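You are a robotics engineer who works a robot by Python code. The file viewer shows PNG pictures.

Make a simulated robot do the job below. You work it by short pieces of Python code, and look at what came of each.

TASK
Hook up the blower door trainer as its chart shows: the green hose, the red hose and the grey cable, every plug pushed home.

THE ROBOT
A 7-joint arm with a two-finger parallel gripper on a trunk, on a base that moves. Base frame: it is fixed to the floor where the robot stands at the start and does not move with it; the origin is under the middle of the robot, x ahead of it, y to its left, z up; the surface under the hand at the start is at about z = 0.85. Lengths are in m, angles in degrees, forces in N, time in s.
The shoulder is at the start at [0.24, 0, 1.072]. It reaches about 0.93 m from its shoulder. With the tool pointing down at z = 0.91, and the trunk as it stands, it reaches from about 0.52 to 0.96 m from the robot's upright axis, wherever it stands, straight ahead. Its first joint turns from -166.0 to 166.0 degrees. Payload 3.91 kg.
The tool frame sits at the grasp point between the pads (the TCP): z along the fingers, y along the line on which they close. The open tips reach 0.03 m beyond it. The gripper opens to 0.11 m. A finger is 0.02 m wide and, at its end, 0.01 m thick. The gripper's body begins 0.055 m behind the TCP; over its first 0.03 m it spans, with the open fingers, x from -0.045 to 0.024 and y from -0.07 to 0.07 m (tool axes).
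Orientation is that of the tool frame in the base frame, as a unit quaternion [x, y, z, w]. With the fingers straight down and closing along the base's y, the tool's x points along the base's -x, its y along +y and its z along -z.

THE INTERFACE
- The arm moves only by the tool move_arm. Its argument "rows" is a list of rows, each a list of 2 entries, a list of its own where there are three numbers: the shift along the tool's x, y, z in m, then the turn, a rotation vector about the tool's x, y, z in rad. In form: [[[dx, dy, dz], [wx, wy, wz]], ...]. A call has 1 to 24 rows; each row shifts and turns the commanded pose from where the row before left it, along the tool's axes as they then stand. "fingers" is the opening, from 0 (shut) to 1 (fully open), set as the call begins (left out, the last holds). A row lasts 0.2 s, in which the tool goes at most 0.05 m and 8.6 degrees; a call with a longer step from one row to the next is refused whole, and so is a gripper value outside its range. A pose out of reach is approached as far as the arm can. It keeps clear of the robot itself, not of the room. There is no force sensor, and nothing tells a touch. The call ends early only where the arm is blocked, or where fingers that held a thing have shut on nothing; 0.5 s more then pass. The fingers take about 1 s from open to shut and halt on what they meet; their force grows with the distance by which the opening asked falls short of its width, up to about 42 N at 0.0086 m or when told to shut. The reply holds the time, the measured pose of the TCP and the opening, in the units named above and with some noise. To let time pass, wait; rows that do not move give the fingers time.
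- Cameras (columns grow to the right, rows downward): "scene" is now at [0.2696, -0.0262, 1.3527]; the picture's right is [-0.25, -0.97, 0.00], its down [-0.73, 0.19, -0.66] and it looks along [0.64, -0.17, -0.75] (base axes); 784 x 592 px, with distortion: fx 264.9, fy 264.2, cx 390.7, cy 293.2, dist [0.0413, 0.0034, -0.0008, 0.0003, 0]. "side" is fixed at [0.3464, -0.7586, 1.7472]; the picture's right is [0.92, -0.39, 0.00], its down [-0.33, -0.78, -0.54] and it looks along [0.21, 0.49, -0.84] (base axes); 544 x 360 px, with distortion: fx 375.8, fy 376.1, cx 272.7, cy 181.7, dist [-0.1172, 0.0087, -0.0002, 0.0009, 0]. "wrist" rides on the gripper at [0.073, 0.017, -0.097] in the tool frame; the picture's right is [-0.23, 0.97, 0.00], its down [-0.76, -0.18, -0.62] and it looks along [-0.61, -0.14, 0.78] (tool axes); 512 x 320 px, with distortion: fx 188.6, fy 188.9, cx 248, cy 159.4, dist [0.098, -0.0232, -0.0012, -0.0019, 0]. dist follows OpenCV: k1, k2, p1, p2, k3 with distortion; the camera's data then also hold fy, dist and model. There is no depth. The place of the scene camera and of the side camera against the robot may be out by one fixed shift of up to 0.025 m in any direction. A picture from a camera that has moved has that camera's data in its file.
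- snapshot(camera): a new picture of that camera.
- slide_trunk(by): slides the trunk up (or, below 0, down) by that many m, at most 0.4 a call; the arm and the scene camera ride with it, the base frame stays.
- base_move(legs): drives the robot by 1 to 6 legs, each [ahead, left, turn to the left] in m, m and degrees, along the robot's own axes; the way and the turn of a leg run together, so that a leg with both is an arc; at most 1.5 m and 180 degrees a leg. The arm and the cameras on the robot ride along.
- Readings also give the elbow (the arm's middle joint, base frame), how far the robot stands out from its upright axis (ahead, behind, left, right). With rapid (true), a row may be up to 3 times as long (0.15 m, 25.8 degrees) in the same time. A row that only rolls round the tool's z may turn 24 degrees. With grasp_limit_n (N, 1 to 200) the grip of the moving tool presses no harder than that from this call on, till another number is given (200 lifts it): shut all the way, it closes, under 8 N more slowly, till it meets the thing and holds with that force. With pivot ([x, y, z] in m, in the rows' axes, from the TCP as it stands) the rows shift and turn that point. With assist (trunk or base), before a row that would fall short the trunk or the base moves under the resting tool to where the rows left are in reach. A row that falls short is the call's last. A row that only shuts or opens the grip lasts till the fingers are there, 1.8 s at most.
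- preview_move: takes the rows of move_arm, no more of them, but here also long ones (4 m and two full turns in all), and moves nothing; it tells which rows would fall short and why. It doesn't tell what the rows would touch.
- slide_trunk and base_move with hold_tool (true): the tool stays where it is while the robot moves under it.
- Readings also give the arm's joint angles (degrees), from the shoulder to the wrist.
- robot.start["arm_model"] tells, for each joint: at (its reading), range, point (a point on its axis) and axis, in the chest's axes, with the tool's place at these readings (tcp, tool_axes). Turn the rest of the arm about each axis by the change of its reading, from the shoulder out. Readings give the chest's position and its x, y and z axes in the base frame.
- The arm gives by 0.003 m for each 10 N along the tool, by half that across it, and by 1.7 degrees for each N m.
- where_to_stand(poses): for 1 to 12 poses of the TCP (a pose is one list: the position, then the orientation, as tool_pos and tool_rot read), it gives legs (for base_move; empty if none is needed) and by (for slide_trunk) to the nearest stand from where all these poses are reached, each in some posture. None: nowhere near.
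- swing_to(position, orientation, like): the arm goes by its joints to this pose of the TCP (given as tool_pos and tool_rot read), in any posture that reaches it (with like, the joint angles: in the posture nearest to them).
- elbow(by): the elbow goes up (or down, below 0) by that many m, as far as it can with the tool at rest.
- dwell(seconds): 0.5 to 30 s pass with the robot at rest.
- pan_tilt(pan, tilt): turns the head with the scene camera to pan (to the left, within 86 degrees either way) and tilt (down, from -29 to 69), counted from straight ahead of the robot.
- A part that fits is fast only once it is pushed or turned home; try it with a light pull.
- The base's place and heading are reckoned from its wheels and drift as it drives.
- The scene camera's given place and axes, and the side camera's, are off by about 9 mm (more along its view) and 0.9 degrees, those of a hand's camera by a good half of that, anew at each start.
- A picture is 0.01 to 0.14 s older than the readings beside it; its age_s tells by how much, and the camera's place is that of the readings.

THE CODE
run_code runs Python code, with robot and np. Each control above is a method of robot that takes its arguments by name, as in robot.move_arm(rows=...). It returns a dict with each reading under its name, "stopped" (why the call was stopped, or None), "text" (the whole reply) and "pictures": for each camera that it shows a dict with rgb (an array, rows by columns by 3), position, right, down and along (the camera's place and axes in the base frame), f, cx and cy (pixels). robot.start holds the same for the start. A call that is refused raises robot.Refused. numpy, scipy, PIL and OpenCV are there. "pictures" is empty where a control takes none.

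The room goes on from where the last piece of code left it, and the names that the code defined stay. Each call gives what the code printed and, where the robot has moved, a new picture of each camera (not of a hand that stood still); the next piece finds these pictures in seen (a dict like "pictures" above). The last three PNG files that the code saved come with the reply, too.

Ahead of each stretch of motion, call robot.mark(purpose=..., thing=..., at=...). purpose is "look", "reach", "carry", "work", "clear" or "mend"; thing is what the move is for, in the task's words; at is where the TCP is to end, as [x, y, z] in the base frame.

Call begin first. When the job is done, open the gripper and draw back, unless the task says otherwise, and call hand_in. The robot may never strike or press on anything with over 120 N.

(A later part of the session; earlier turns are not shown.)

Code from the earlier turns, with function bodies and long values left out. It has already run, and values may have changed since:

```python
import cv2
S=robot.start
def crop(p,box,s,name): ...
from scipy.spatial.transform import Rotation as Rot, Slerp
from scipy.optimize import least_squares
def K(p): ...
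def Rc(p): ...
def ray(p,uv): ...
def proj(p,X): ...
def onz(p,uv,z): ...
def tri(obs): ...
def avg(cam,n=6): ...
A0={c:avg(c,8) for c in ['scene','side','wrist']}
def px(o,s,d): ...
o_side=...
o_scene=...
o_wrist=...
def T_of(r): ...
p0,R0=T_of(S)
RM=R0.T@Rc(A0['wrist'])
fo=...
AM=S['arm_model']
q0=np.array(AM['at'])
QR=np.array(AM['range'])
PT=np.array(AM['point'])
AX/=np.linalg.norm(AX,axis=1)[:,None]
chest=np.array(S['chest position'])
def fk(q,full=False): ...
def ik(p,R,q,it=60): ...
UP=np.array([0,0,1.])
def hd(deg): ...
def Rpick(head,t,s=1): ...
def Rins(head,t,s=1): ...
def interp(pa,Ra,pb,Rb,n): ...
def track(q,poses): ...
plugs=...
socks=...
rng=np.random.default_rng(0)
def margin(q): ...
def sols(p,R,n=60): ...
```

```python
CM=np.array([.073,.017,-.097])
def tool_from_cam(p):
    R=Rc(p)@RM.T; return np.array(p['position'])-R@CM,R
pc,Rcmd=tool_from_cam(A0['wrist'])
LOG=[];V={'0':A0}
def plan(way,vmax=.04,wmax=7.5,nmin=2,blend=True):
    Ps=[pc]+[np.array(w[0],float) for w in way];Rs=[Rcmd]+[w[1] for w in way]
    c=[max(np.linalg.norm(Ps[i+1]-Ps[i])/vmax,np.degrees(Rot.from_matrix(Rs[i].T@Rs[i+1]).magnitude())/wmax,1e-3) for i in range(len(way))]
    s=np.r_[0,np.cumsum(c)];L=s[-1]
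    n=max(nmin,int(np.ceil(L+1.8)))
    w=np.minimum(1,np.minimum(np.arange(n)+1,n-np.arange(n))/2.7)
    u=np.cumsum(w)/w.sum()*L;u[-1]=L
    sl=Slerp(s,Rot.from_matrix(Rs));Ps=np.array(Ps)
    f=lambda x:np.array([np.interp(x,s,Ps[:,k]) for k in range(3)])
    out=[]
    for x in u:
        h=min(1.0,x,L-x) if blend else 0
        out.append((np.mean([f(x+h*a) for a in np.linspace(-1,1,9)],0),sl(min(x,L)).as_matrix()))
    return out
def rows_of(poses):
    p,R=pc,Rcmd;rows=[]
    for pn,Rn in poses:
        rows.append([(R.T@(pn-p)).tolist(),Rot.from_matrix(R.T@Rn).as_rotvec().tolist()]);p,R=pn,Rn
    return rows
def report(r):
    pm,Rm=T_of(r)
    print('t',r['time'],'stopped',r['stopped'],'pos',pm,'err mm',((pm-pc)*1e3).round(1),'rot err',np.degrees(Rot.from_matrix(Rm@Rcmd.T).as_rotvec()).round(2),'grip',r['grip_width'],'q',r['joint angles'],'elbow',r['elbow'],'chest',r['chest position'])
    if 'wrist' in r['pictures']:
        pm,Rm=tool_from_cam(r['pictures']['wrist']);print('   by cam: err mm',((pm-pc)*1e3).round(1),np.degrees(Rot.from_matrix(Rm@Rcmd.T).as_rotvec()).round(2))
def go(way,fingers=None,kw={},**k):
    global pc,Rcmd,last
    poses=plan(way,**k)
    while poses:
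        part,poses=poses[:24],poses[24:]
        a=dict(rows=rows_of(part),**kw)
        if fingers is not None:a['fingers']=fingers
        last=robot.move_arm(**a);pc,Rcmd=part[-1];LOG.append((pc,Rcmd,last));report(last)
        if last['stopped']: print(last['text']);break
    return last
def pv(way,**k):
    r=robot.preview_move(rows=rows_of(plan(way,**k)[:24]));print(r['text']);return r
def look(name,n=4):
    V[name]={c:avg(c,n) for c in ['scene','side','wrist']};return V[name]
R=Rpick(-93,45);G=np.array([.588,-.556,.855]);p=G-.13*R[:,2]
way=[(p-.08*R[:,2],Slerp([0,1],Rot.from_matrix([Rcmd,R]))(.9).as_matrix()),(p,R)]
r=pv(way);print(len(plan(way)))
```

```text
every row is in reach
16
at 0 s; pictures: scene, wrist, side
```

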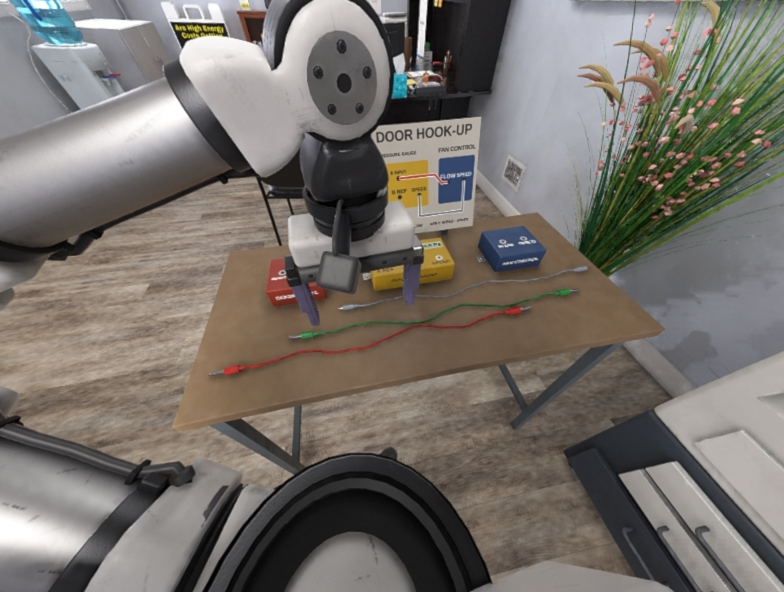

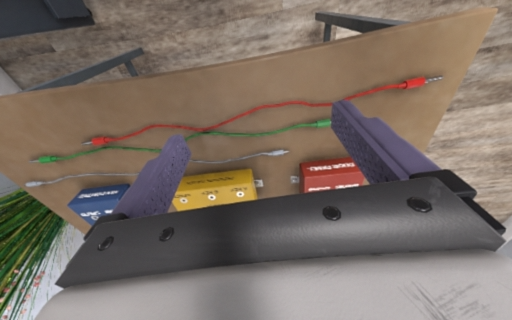

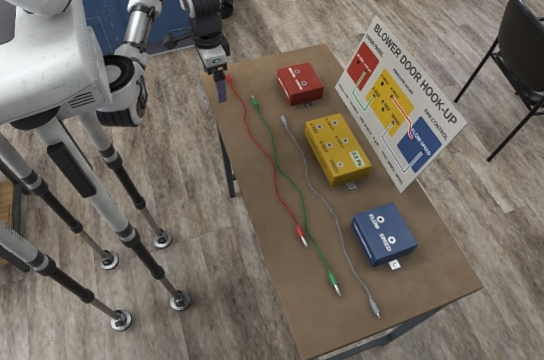

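```python
robot.mark(purpose='reach',thing='green hose, right plug',at=(G-.03*R[:,2]).tolist())
go(way,fingers=.36)
v=look('1')
crop(v['wrist'],(0,0,512,320),3,'a.png')
```

```text
t 3.6 stopped None pos [ 0.5941 -0.4643  0.9474] err mm [ 1.3 -0.1  0.5] rot err [-0.08 -0.    0.02] grip 0.0395 q [-11.1, 107.1, 99.9, 107.4, 76.1, 30.8, 0.1] elbow [0.5882, 0.0327, 1.171] chest [0.14, -0.0002, 1.0718]
at 4 s; pictures: scene, wrist, side, a.png
```

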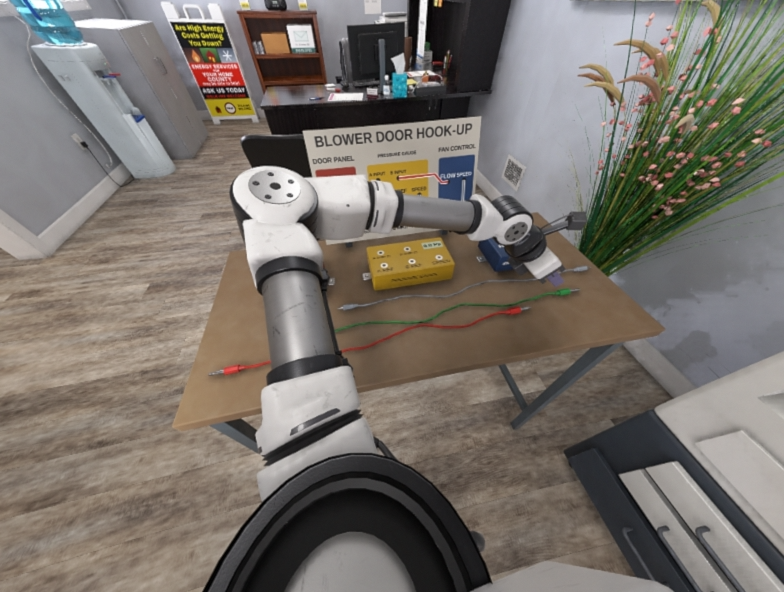

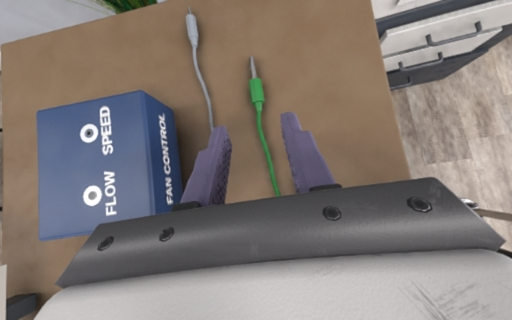

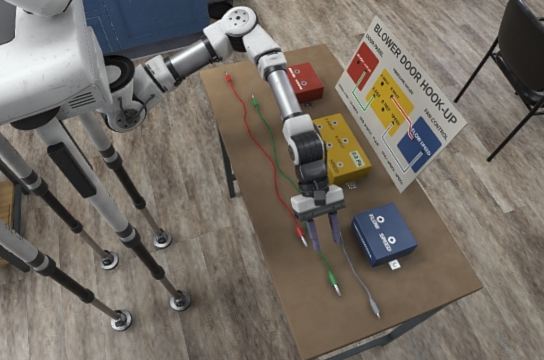

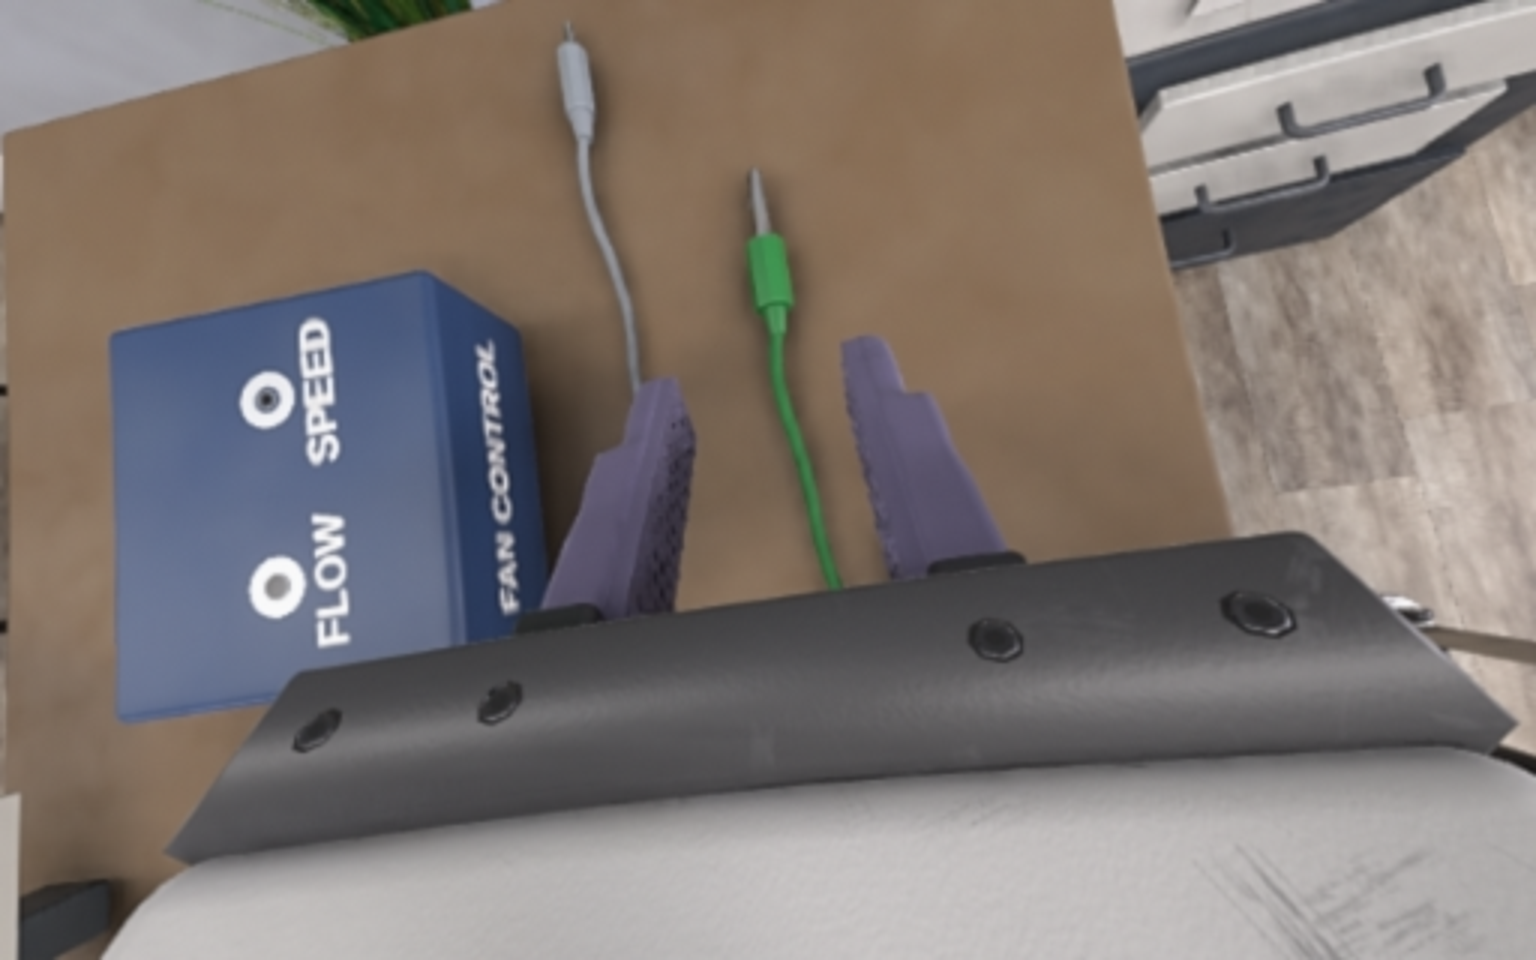

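```python
pm,Rm=tool_from_cam(v['wrist']);print((pm-pc)*1e3,np.degrees(Rot.from_matrix(Rm@Rcmd.T).as_rotvec()))
print(v['scene']['position'],A0['scene']['position'])
crop(v['wrist'],(170,0,320,160),7,'a.png')
crop(v['side'],(290,180,430,330),7,'b.png')
crop(v['scene'],(350,210,610,330),6,'c.png')
```

```text
[-0.6029 -1.0012  0.5374] [ 0.0724  0.0288 -0.0652]
[ 0.2696 -0.0263  1.3521] [ 0.2696 -0.0262  1.3527]
at 4 s; pictures: a.png, b.png, c.png
```

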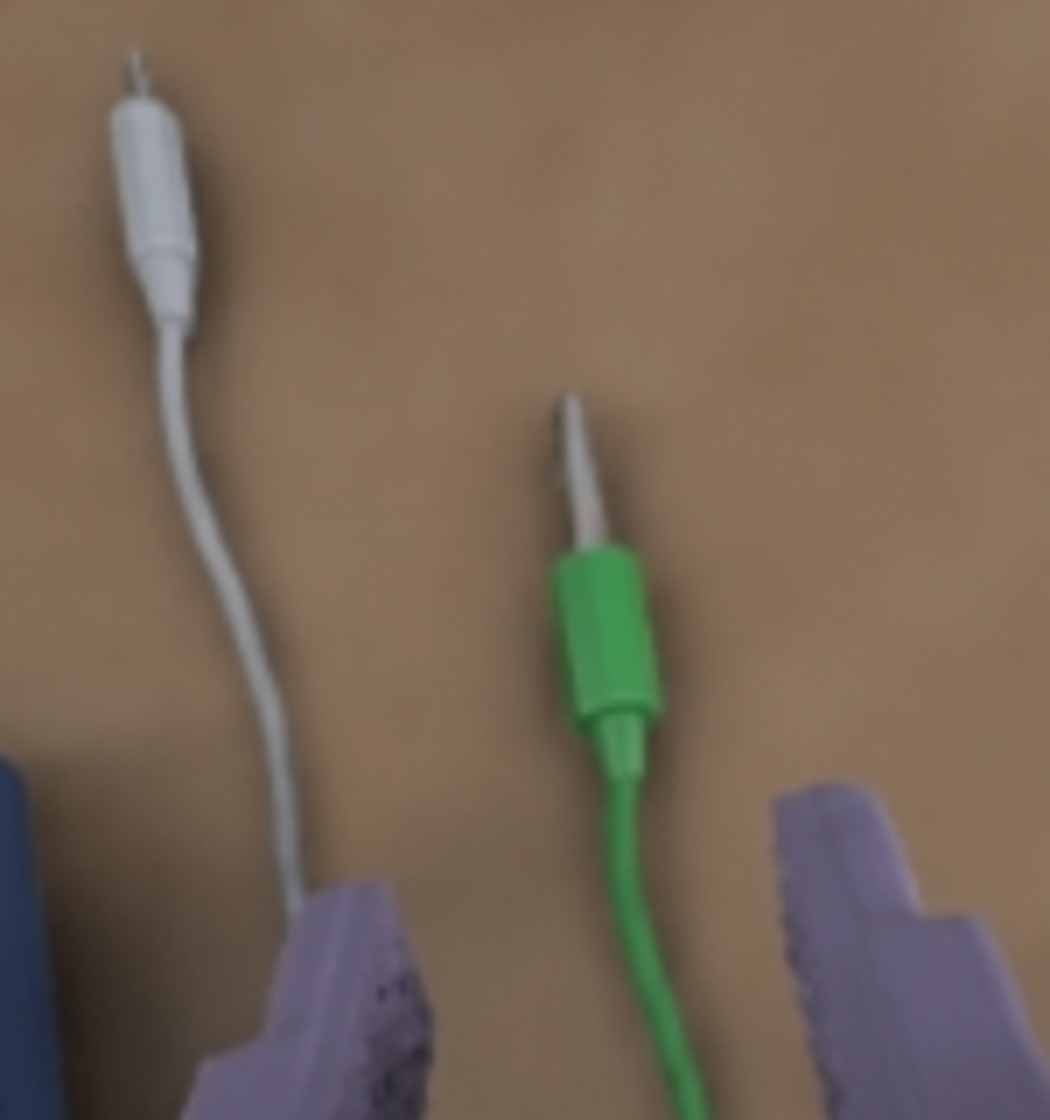

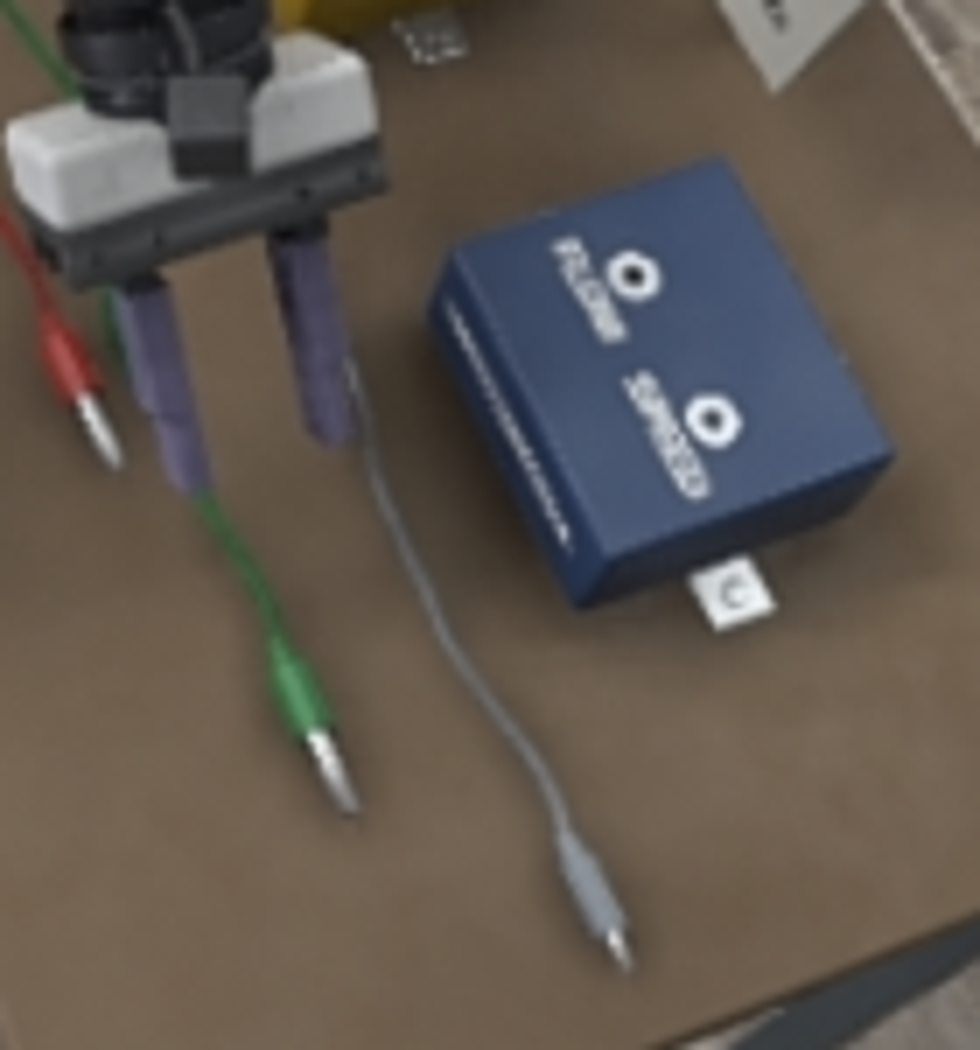

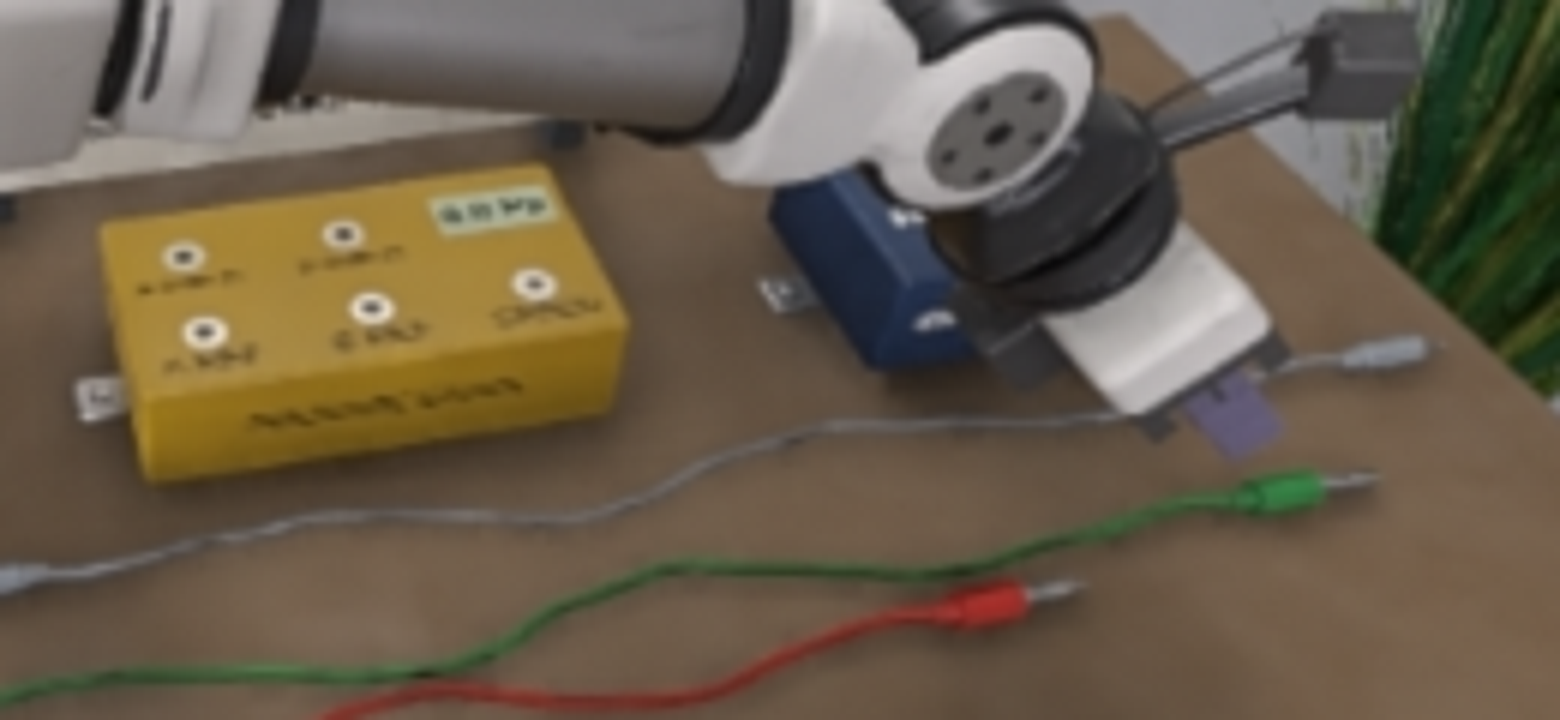

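```python
from scipy.ndimage import map_coordinates
from scipy.sparse import lil_matrix
TP={}   # tool pose prior per view
def setpose(name,r,cmd=True):
    pa,Ra=T_of(r);pb,Rb=tool_from_cam(V[name]['wrist'])
    ps=[pa,pb]+([pc] if cmd else []);Rs=[Ra,Rb]+([Rcmd] if cmd else [])
    TP[name]=(np.mean(ps,0),Rot.from_matrix(Rs).mean().as_matrix())
setpose('0',S,False);setpose('1',last)
OBS=[]  # view, cam, key (name or tool-frame tuple), uv, sigma
def add(view,cam,d,sig=.4):
    global OBS
    for k,uv in d.items():
        OBS=[o for o in OBS if o[:3]!=(view,cam,k)];OBS.append((view,cam,k,np.array(uv,float),sig))
def cen(o):
    d={k:v for k,v in o.items() if k[0] not in 'gry'}
    for k in ['gL','gR','rL','rR','yL','yR']:
        if k+'f' in o and k+'b' in o:d[k+'c']=(o[k+'f']+o[k+'b'])/2
        if k+'t' in o:d[k+'t']=o[k+'t']
    return d
add('0','side',cen(o_side));add('0','scene',cen(o_scene));add('0','wrist',cen(o_wrist));add('0','wrist',fo,1.)
add('1','wrist',px((170,0),7,dict(gRt=(569,392),gRc=(607,637),yRt=(135,50),yRc=(153,181))),.5)
add('1','wrist',px((170,0),7,{(.01,.01975,.03):(772,797),(.01,-.01975,.03):(388,877),(-.01,-.01975,.03):(433,1010)}),1.)
add('1','wrist',px((0,0),3,dict(FLOW=(277,587),SPDb=(267,400))))
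add('1','wrist',px((0,0),3,dict(TBR=(4,133))),1.)
add('1','side',px((290,180),7,dict(gRt=(352,810),gRc=(302,700),yRt=(629,970),yRc=(595,895),FLOW=(633,276),SPDb=(713,419),rRt=(119,467),rRc=(72,367))))
add('1','side',px((290,180),7,{(-.01,.025,.03):(192,490),(-.01,-.025,.03):(337,445)}),.8)
add('0','side',px((170,0),10,{(.01,-.063,.03):(492,1028),(-.01,-.063,.03):(568,1010)}),.8)
add('0','scene',px((270,180),7,{(.01,.06,.03):(318,1020),(.01,-.06,.03):(978,878)}),.8)
add('1','scene',px((350,210),6,dict(AIN=(183,256),BIN=(343,234),AREF=(205,332),BREF=(371,308),SPD=(534,285),gRt=(1378,480),gRc=(1289,493),rRt=(1084,587),rRc=(992,604),yRc=(1392,354),yRt=(1443,346))))
add('0','wrist',dict(TFL=(497,9)),1.5);add('0','scene',dict(TFL=(173,427.5),TBL=(229.5,252),TBR=(537,212)),1.);add('0','side',dict(TFL=(199.5,71),TBL=(324.5,43.7),TBR=(482,287)),1.)
CAL={'wrist':np.zeros(9),'scene':np.zeros(9),'side':np.zeros(9)};DV={};X3={}
SG={'wrist':np.r_[[.004]*3,[.008]*3,.004,.7,.7],'scene':np.r_[[.012]*3,[.015]*3,.004,.7,.7],'side':np.r_[[.012]*3,[.015]*3,.004,.7,.7]}
SV=np.r_[[.0005]*3,[.0015]*3]
def rod(w): return cv2.Rodrigues(np.array(w,float))[0]
def tool(view,dv=None):
    d=(DV if dv is None else dv).get(view,np.zeros(6));p,R=TP[view];return p+d[:3],rod(d[3:])@R
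def cam(view,c,cal=None,dv=None):
    a=(cal or CAL)[c];p=dict(V[view][c])
    if c=='wrist':
        pt,Rt=tool(view,dv);pos=pt+Rt@(CM+a[:3]);R=Rt@RM@rod(a[3:6])
    else: pos=p['position']+a[:3];R=Rc(p)@rod(a[3:6])
    p.update(position=pos,right=R[:,0],down=R[:,1],along=R[:,2],f=p['f']*(1+a[6]),fy=p['fy']*(1+a[6]),cx=p['cx']+a[7],cy=p['cy']+a[8]);return p
EXTRA=[]
def ba(verbose=True):
    cnt={}
    for o in OBS:
        if isinstance(o[2],str):cnt.setdefault(o[2],set()).add((o[0] if o[1]=='wrist' else '',o[1]))
    names=[k for k in cnt if len(cnt[k])>1];views=sorted({o[0] for o in OBS})
    for k in names:
        if k not in X3:X3[k]=tri([(cam(o[0],o[1]),o[3]) for o in OBS if o[2]==k])[0]
    grp={}
    for o in OBS:
        if not isinstance(o[2],str) or o[2] in names:grp.setdefault(o[:2],[]).append(o)
    cs=list(CAL)
    def un(x):
        cal={c:x[9*i:9*i+9]*SG[c] for i,c in enumerate(cs)};n=27
        dv={w:x[n+6*i:n+6*i+6]*SV for i,w in enumerate(views)};n+=6*len(views)
        return cal,dv,{k:x[n+3*i:n+3*i+3]*1e-3 for i,k in enumerate(names)},n
    def res(x,det=False):
        cal,dv,X,n=un(x);out=[x[:n]];D=[]
        for (w,c),os in grp.items():
            pt,Rt=tool(w,dv)
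            e=np.atleast_2d(proj(cam(w,c,cal,dv),np.array([X[o[2]] if isinstance(o[2],str) else pt+Rt@o[2] for o in os])))-np.array([o[3] for o in os])
            out.append((e/np.array([o[4] for o in os])[:,None]).ravel());D+=list(zip(os,e))
        for f in EXTRA: out.append(np.atleast_1d(f(X)))
        return D if det else np.concatenate(out)
    x0=np.concatenate([CAL[c]/SG[c] for c in cs]+[DV.get(w,np.zeros(6))/SV for w in views]+[X3[k]*1e3 for k in names])
    s=least_squares(res,x0,loss='soft_l1',f_scale=2.,max_nfev=25)
    cal,dv,X,n=un(s.x);CAL.update(cal);DV.update(dv);X3.update(X)
    sd=np.sqrt(np.diag(np.linalg.inv(s.jac.T@s.jac)))
    print('cost',round(s.cost,1),'n',len(s.fun)-len(s.x))
    for i,c in enumerate(cs):print(c,(CAL[c][:3]*1e3).round(1),np.degrees(CAL[c][3:6]).round(2),CAL[c][6:],'sd',(sd[9*i:9*i+3]*SG[c][:3]*1e3).round(1))
    for i,k in enumerate(names):
        if verbose is True or k in verbose:print(k,X3[k],sd[n+3*i:n+3*i+3].round(1))
    for o,e in res(s.x,True):
        if np.abs(e).max()>2*o[4]:print('  big',o[:3],e.round(1))
ba()
```

```text
cost 39.2 n 115
wrist [-0.9 -3.7  1. ] [-0.28 -0.47 -0.64] [ 0.0026 -0.4026  0.2008] sd [0.8 0.6 1. ]
scene [-2.4 -3.2  3. ] [ 0.26 -0.23  0.41] [ 0.0004 -0.2376  0.0645] sd [2.3 1.5 2.5]
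side [-5.7  3.  -1.4] [ 0.15 -0.04 -0.08] [-0.0007  0.0405  0.038 ] sd [5.6 4.8 4.8]
DL [0.7875 0.1095 0.9063] [3.2 2.1 3.5]
AREF [ 0.7464 -0.1355  0.9073] [1.8 1.  2.1]
AIN [ 0.7967 -0.1384  0.9071] [2.2 1.3 2.5]
BREF [ 0.7428 -0.2068  0.9066] [1.6 1.  1.9]
BIN [ 0.7929 -0.21    0.907 ] [1.9 1.2 2.3]
SPD [ 0.7389 -0.2781  0.9068] [1.4 1.  1.7]
FLOW [ 0.7541 -0.4675  0.9055] [1.4 1.  1.6]
SPDb [ 0.7508 -0.5274  0.9053] [1.3 1.1 1.6]
gLc [0.6224 0.0708 0.8607] [2.6 1.8 3.6]
gLt [0.6294 0.1104 0.8566] [2.8 2.1 4. ]
gRc [ 0.5847 -0.5487  0.8604] [0.8 1.1 1.8]
gRt [ 0.5829 -0.5897  0.8588] [0.8 1.2 1.8]
rLc [0.582  0.2188 0.8572] [3.1 3.6 5.2]
rRc [ 0.5641 -0.4032  0.8604] [0.8 0.9 1.6]
rRt [ 0.5637 -0.4442  0.8581] [0.8 1.  1.6]
yLc [ 0.6782 -0.0297  0.8592] [2.2 1.2 2.9]
yLt [ 0.682  -0.0046  0.8573] [2.4 1.2 3. ]
yRc [ 0.6451 -0.6482  0.8578] [1.  1.5 1.9]
yRt [ 0.6439 -0.6739  0.8564] [1.1 1.6 1.9]
rLt [0.5842 0.2585 0.8573] [3.6 4.6 6. ]
TBR [ 0.927  -0.7163  0.8479] [3.5 3.1 2.9]
TFL [0.5034 0.3052 0.8445] [3.5 6.4 7.6]
TBL [0.9836 0.2736 0.8472] [8.2 5.9 7.6]
  big ('0', 'scene', 'yRc') [ 0.9 -0.2]
  big ('1', 'wrist', (-0.01, -0.01975, 0.03)) [1.3 2.3]
  big ('1', 'side', (-0.01, 0.025, 0.03)) [-1.1 -2. ]
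  big ('1', 'side', (-0.01, -0.025, 0.03)) [-2.5 -2.3]
at 4 s; pictures: none, as the robot has not moved
```

```python
c1=cam('1','wrist');oo={o[2]:o[3] for o in OBS if o[:2]==('1','wrist')}
a=onz(c1,oo['gRc'],.859);b=onz(c1,oo['gRt'],.859);h=np.degrees(np.arctan2(*(b-a)[1::-1]));print(a,b,h)
R=Rpick(h,45);G=a+hd(h)*.0035
go([(G-.06*R[:,2],R)],vmax=.03)
v=look('2');setpose('2',last)
crop(v['wrist'],(180,30,330,190),7,'a.png')
crop(v['wrist'],(0,0,256,320),3,'b.png')
```

```text
[ 0.5854 -0.5488  0.859 ] [ 0.583  -0.5901  0.859 ] -93.23786966597116
t 4.8 stopped None pos [ 0.5869 -0.509   0.9023] err mm [-0.7  1.   0.9] rot err [-0.    0.01  0.08] grip 0.0395 q [-2.7, 104.4, 106.0, 101.9, 82.1, 26.8, -4.6] elbow [0.5927, -0.0163, 1.152] chest [0.1401, -0.0001, 1.0718]
at 5 s; pictures: scene, wrist, side, a.png, b.png
```

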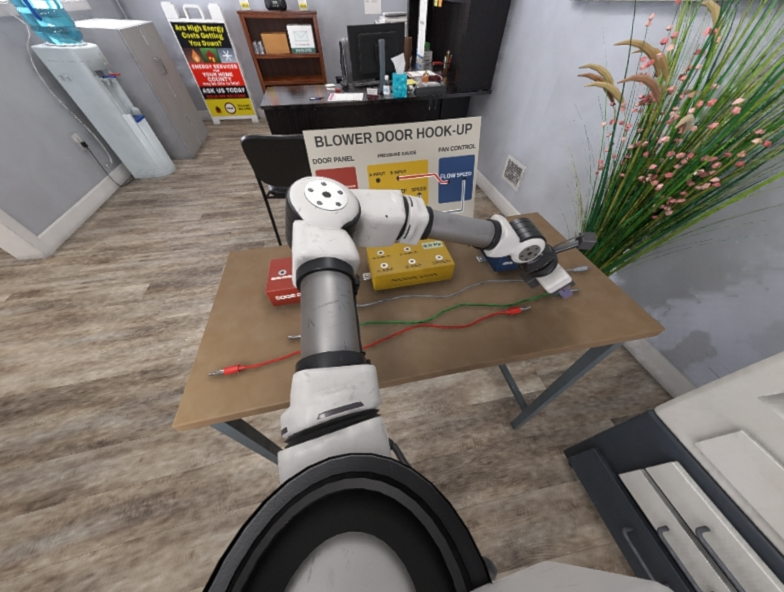

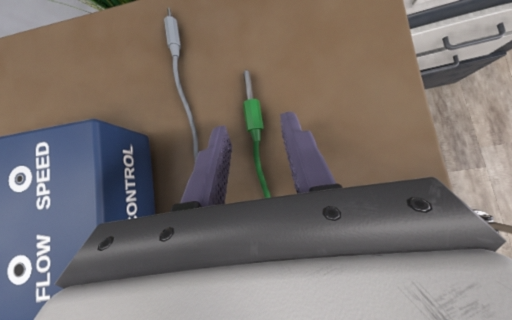

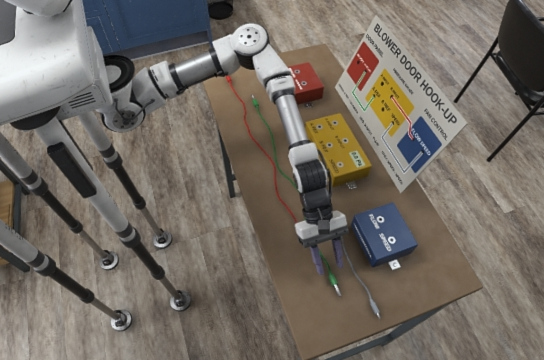

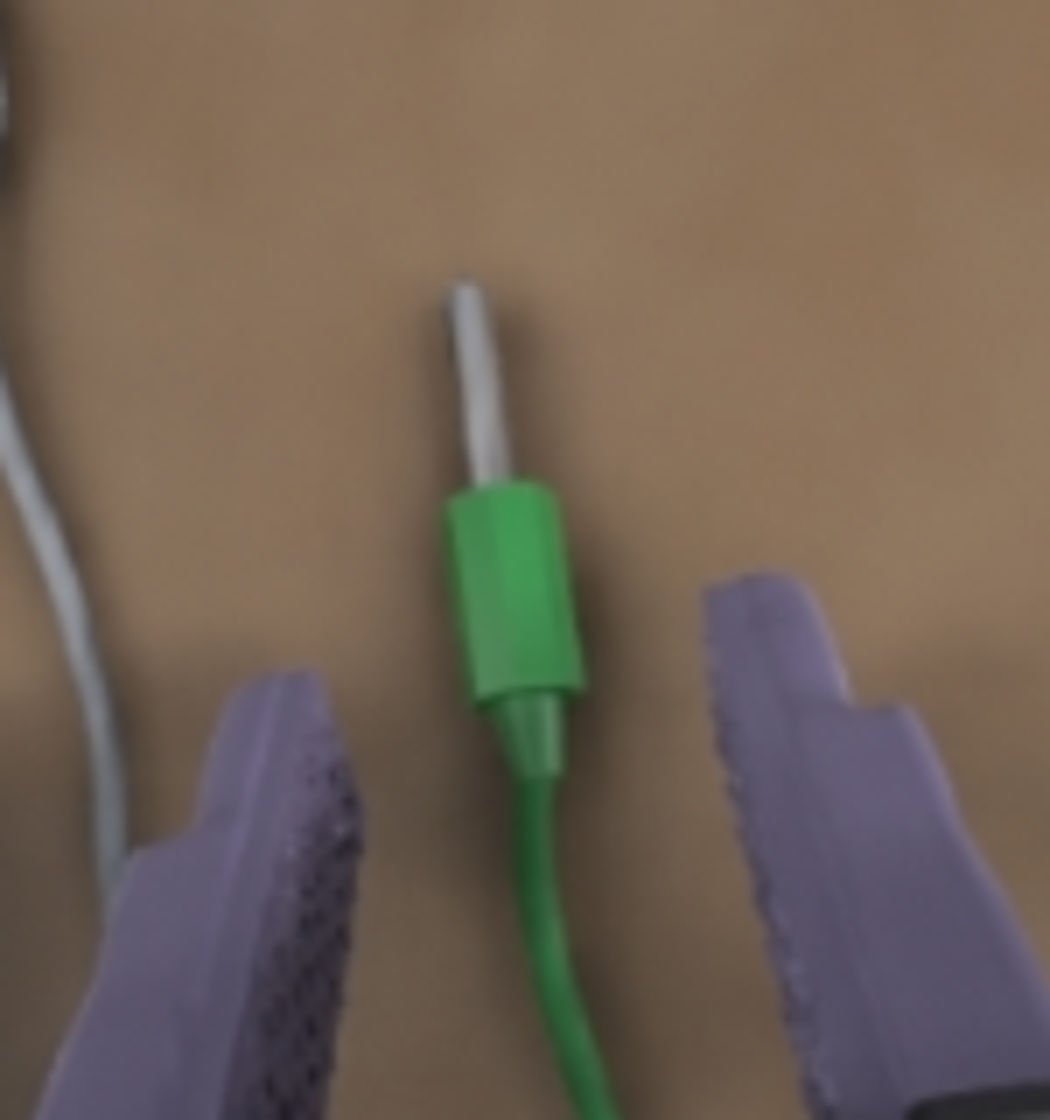

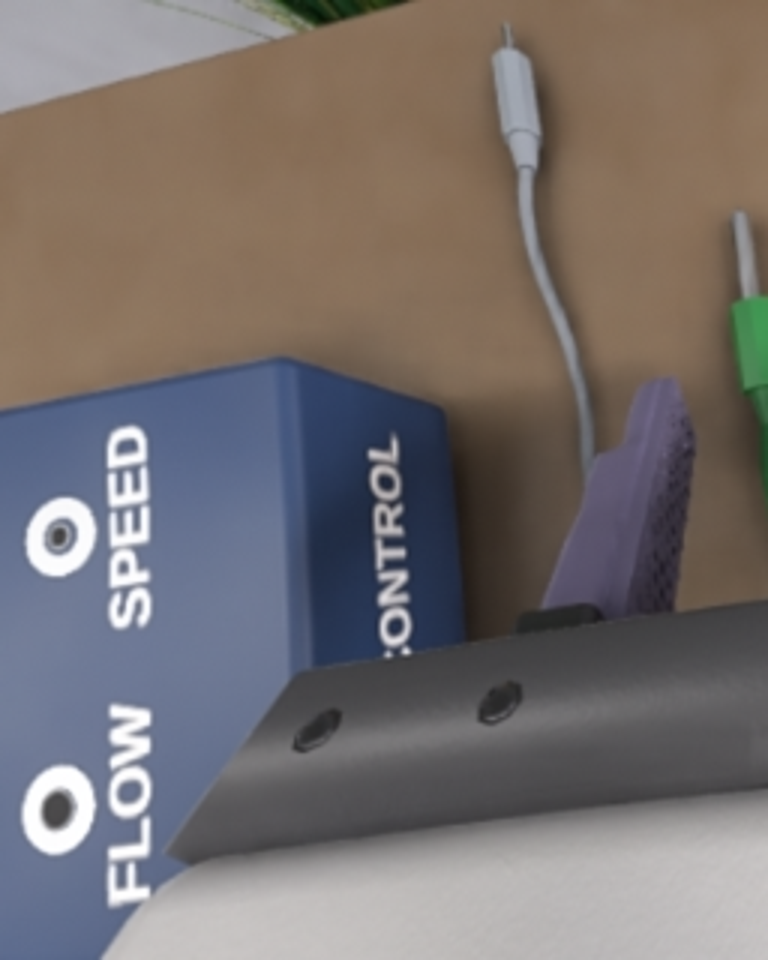

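```python
def samp(img,uv): return map_coordinates(img,[uv[:,1],uv[:,0]],order=1,mode='nearest')
def ring(view,c,X,ch=None,r0=.0095,put=None,skip=None,sig=.25):
    p=cam(view,c);im=p['rgb'].astype(float);img=im.min(2) if ch is None else im[...,ch];X=np.array(X,float)
    for it in range(3):
        pts=[]
        for a in np.arange(0,360,6):
            if skip and any(abs((a-s0+180)%360-180)<w for s0,w in skip):continue
            rr=np.linspace(r0-.004,r0+.004,41);val=samp(img,proj(p,X+rr[:,None]*hd(a)))
            g=-np.gradient(np.convolve(np.pad(val,3,'edge'),np.ones(7)/7,'valid'));g=np.clip(g-.4*g.max(),0,None)
            if g.sum()>5:pts.append((X+(g@rr/g.sum())*hd(a))[:2])
        pts=np.array(pts)
        s=least_squares(lambda x:(np.linalg.norm(pts-x[:2],axis=1)-x[2])*1e3,[X[0],X[1],r0],loss='cauchy',f_scale=.2);X[:2]=s.x[:2];r0=s.x[2]
    uv=proj(p,X);print('ring',view,c,put,X,'r',round(r0*1e3,2),'med',np.median(np.abs(s.fun)).round(2),len(pts),uv)
    if put:add(view,c,{put:uv},sig)
    return X
def colmap(rgb,col):
    im=rgb.astype(float);r,g,b=im[...,0],im[...,1],im[...,2]
    return {'g':g-r,'r':r-g,'y':b-r}[col]
def body(view,C,d,col,L=.027,r=.0075,c='wrist',ends=(1,1),span=(-.35,.35)):
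    # silhouette edges in the plane through the axis facing the camera
    p=cam(view,c);img=colmap(p['rgb'],col);C=np.array(C,float);d=np.array(d,float)
    for it in range(3):
        n=np.cross(d,C-p['position']);n/=np.linalg.norm(n)
        def edge(P,e,a):
            rr=np.linspace(a-.004,a+.004,41);val=samp(img,proj(p,P+rr[:,None]*e))
            g=-np.gradient(np.convolve(np.pad(val,3,'edge'),np.ones(7)/7,'valid'));g=np.clip(g-.3*g.max(),1e-9,None);return g@rr/g.sum()
        ss=np.linspace(*span,9)*L
        e1=np.array([edge(C+s*d,n,r) for s in ss]);e2=np.array([edge(C+s*d,-n,r) for s in ss])
        k,o=np.polyfit(ss,(e1-e2)/2,1);r=np.median(e1+e2)/2
        C=C+o*n;d=d+k*n;d/=np.linalg.norm(d)
        f=np.mean([edge(C+s*r*n,d,L/2) for s in(-.8,-.7,.7,.8)]);b=np.mean([edge(C+s*r*n,-d,L/2) for s in(-.85,-.8,.8,.85)])
        C=C+d*(f-b)/2;L=f+b
    print('body',view,C,d,'head',round(np.degrees(np.arctan2(d[1],d[0])),1),'L',round(L*1e3,1),'w',round(2e3*r,2),proj(p,C))
    return C,d,proj(p,C)
for w in '12':
    for k in ['FLOW','SPDb']:ring(w,'wrist',X3[k],put=k,skip=[(180,50)])
    C,d,uv=body(w,X3['gRc'],hd(-93),'g');add(w,'wrist',dict(gRc=uv),.3)
    C,d,uv=body(w,X3['yRc'],hd(-93),'y',r=.0065)
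add('2','wrist',px((180,30),7,dict(gRt=(463,278))),.5);add('2','wrist',px((0,0),3,dict(yRt=(506,23),yRc=(517,93))),.5)
ba(['gRc','gRt','yRc','yRt','FLOW','SPDb','AREF'])
```

```text
ring 1 wrist FLOW [ 0.7539 -0.4678  0.9055] r 9.23 med 0.05 43 [ 92.0085 195.1878]
ring 1 wrist SPDb [ 0.7507 -0.5276  0.9053] r 9.14 med 0.06 43 [ 88.5324 132.8028]
body 1 [ 0.5859 -0.5478  0.8604] [-0.06   -0.9982 -0.0004] head -93.4 L 28.6 w 14.27 [255.9     90.9847]
body 1 [ 0.6452 -0.6466  0.8578] [-0.0544 -0.9985 -0.0007] head -93.1 L 31.1 w 12.04 [191.7386  27.1186]
ring 2 wrist FLOW [ 0.755  -0.4691  0.9055] r 9.13 med 0.04 43 [ 18.9498 269.3602]
ring 2 wrist SPDb [ 0.7516 -0.5291  0.9053] r 9.12 med 0.03 43 [ 19.6973 178.3965]
body 2 [ 0.5856 -0.55    0.8605] [-0.0615 -0.9981 -0.0007] head -93.5 L 27.3 w 14.28 [252.6577 114.6379]
body 2 [ 0.6451 -0.6485  0.8578] [-0.0524 -0.9986 -0.0001] head -93.0 L 30.8 w 11.77 [171.9363  32.6952]
cost 47.8 n 127
wrist [-1.2 -3.6  0.8] [-0.18 -0.5  -0.79] [ 0.0021 -0.3811  0.271 ] sd [0.8 0.6 1. ]
scene [-1.9 -2.9  3.4] [ 0.18 -0.17  0.28] [-0.     -0.2033  0.0042] sd [2.3 1.5 2.4]
side [-3.9  2.2  0.6] [ 0.06 -0.14 -0.11] [-0.0007  0.0421  0.0437] sd [5.5 4.8 4.6]
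AREF [ 0.7466 -0.1355  0.9064] [1.8 1.  2. ]
FLOW [ 0.7545 -0.4681  0.9053] [1.1 0.9 1.3]
SPDb [ 0.7514 -0.5281  0.9052] [1.1 0.9 1.3]
gRc [ 0.5856 -0.5495  0.86  ] [0.5 0.8 1.6]
gRt [ 0.5834 -0.5912  0.859 ] [0.6 1.1 1.7]
yRc [ 0.6453 -0.6494  0.8581] [0.8 1.3 1.6]
yRt [ 0.6446 -0.6751  0.8564] [0.8 1.4 1.7]
  big ('0', 'scene', 'yRc') [ 1.1 -0.2]
  big ('1', 'wrist', (-0.01, -0.01975, 0.03)) [1.2 2.2]
  big ('1', 'side', (-0.01, 0.025, 0.03)) [-1.3 -2.1]
  big ('1', 'side', (-0.01, -0.025, 0.03)) [-2.7 -2.4]
at 5 s; pictures: none, as the robot has not moved
```

```python
h=-93.4;R=Rpick(h,45);G=X3['gRc']+hd(h)*.004;G[2]=.8587
go([(G-.03*R[:,2],R)],vmax=.02)
v=look('3');setpose('3',last)
crop(v['wrist'],(180,50,330,200),6,'a.png')
def grip(f,n=1,**kw):
    global last
    last=robot.move_arm(rows=[[[0,0,0],[0,0,0]]]*n,fingers=f,**kw);report(last)
grip(0)
v=look('4');setpose('4',last)
crop(v['wrist'],(180,50,330,200),6,'b.png')
```

```text
t 5.9 stopped None pos [ 0.5888 -0.5332  0.8782] err mm [ 2.2 -0.9 -1.7] rot err [-0.    0.01  0.24] grip 0.0395 q [1.7, 101.9, 108.1, 97.3, 83.7, 26.0, -5.0] elbow [0.592, -0.0443, 1.1357] chest [0.14, -0.0001, 1.0718]
t 6.7 stopped None pos [ 0.5879 -0.5315  0.8798] err mm [ 1.3  0.8 -0.1] rot err [-0.01 -0.12 -0.06] grip 0.0127 q [1.5, 101.7, 107.8, 97.3, 83.2, 26.2, -4.0] elbow [0.5909, -0.0428, 1.1328] chest [0.14, -0.0, 1.0718]
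at 7 s; pictures: scene, wrist, side, a.png, b.png
```

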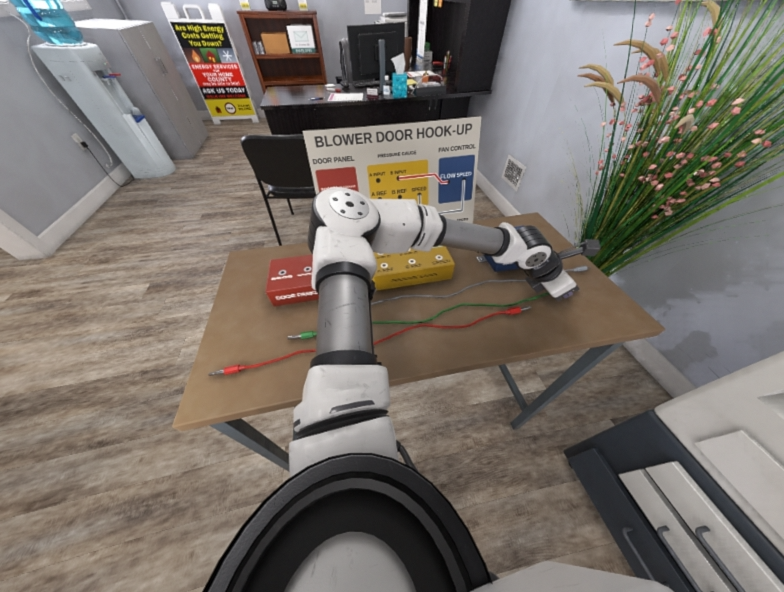

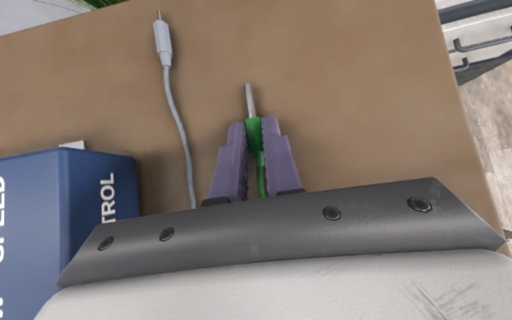

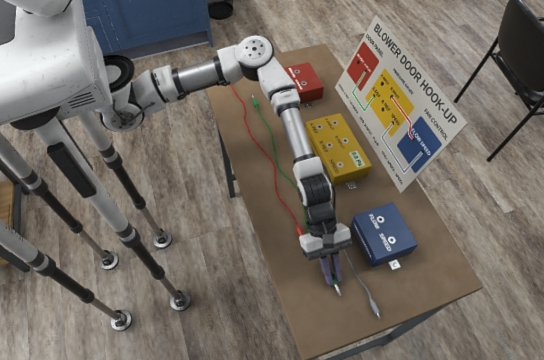

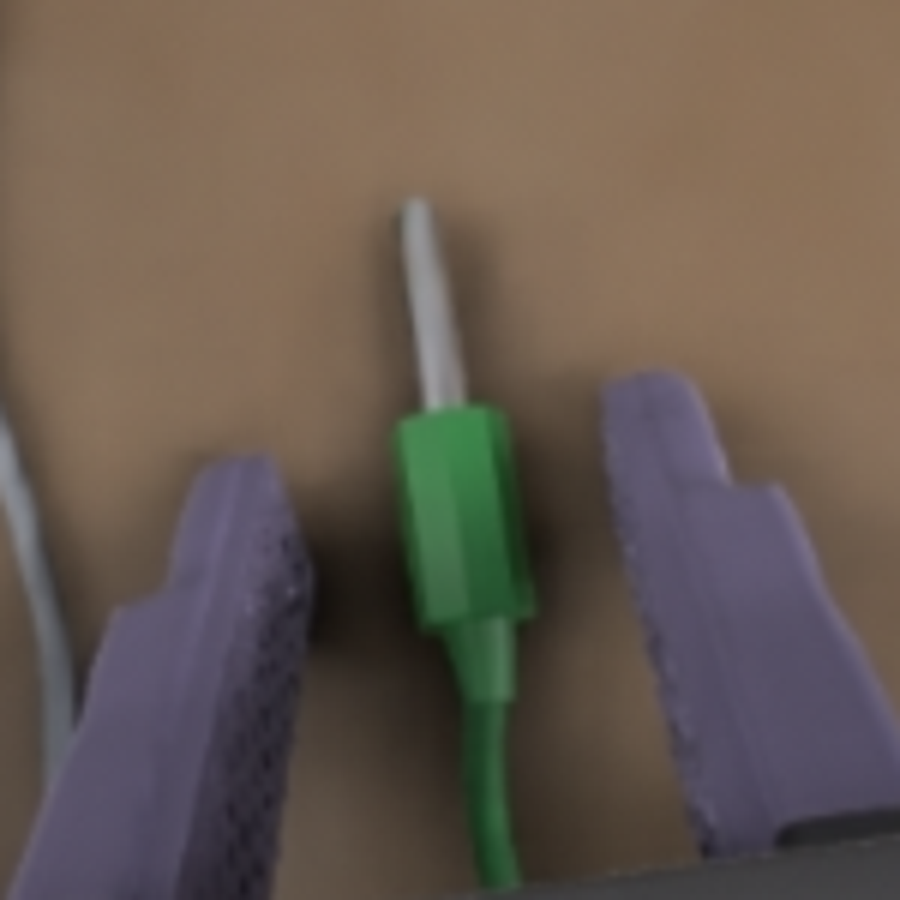

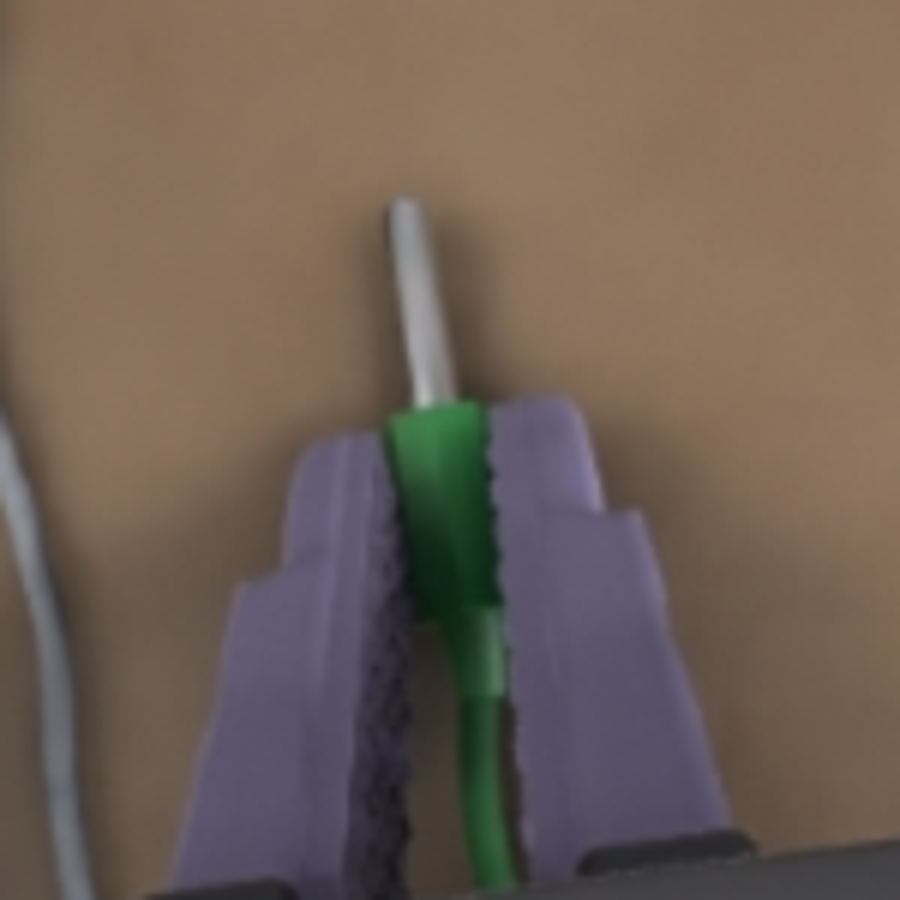

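```python
C,d,uv=body('3',X3['gRc'],hd(-93),'g');add('3','wrist',dict(gRc=uv),.3)
add('3','wrist',px((180,50),6,dict(gRt=(413,198))),.5)
for w in '1234':
    C,d,uv=body(w,X3['yRc'],hd(-93),'y',r=.0065);add(w,'wrist',dict(yRc2=uv),.3)
add('4','wrist',px((180,50),6,{(.01,.00635,.03):(488,406),(.01,-.00635,.03):(384,432)}),.7)
ba(['gRc','gRt','yRc','FLOW','AREF'])
pt,Rt=tool('3');print('in tool',Rt.T@(X3['gRc']-pt),Rt.T@(X3['gRt']-pt))
for w in '1234':print(w,(tool_from_cam(V[w]['wrist'])[0]-tool(w)[0])*1e3,DV[w][:3]*1e3)
crop(v['scene'],(255,235,345,325),10,'a.png')
crop(v['side'],(290,220,380,310),10,'b.png')
```

```text
body 3 [ 0.5857 -0.549   0.86  ] [-0.0852 -0.9964 -0.0029] head -94.9 L 27.1 w 13.52 [256.0233 135.9252]
body 1 [ 0.6456 -0.6476  0.8581] [-0.0514 -0.9987  0.0004] head -92.9 L 31.2 w 12.07 [191.7369  27.1077]
body 2 [ 0.6453 -0.6477  0.858 ] [-0.0495 -0.9988  0.0014] head -92.8 L 30.7 w 11.76 [171.9341  32.6863]
body 3 [ 0.6445 -0.6475  0.8576] [-0.0472 -0.9989  0.0028] head -92.7 L 30.4 w 11.81 [163.3207  39.1265]
body 4 [ 0.6447 -0.6481  0.8577] [-0.0474 -0.9989  0.0027] head -92.7 L 30.5 w 11.8 [162.6084  39.0671]
cost 50.9 n 140
wrist [-1.  -3.9  0.9] [-0.2  -0.48 -0.8 ] [ 0.0023 -0.4549  0.2572] sd [0.7 0.5 1. ]
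scene [-1.9 -2.9  3.5] [ 0.18 -0.18  0.28] [ 0.0001 -0.2193  0.0228] sd [2.3 1.5 2.4]
side [-3.9  2.3  1. ] [ 0.04 -0.13 -0.12] [-0.0007  0.0467  0.0427] sd [5.4 4.7 4.5]
AREF [ 0.7467 -0.1356  0.9064] [1.8 1.  2. ]
FLOW [ 0.7547 -0.4682  0.9053] [1.  0.8 1.3]
gRc [ 0.5858 -0.5495  0.86  ] [0.4 0.6 1.5]
gRt [ 0.5834 -0.5914  0.8589] [0.5 0.9 1.6]
yRc [ 0.6455 -0.6495  0.8579] [0.7 1.2 1.5]
  big ('0', 'scene', 'yRc') [ 1.1 -0.2]
  big ('1', 'wrist', (-0.01, -0.01975, 0.03)) [1.5 2.4]
  big ('1', 'side', (-0.01, 0.025, 0.03)) [-1.3 -2.2]
  big ('1', 'side', (-0.01, -0.025, 0.03)) [-2.8 -2.4]
in tool [-0.0017  0.0009  0.0255] [0.0272 0.001  0.056 ]
1 [-0.8097 -0.0868 -0.1263] [-0.0219 -0.548   0.3259]
2 [-0.5274  0.9605  0.9876] [-0.0828  0.6269 -0.3689]
3 [-0.0825  0.6153 -0.2006] [ 0.0123 -0.1831  0.1853]
4 [-0.2464 -0.223   0.1055] [ 0.0582  0.099  -0.0649]
at 7 s; pictures: a.png, b.png
```

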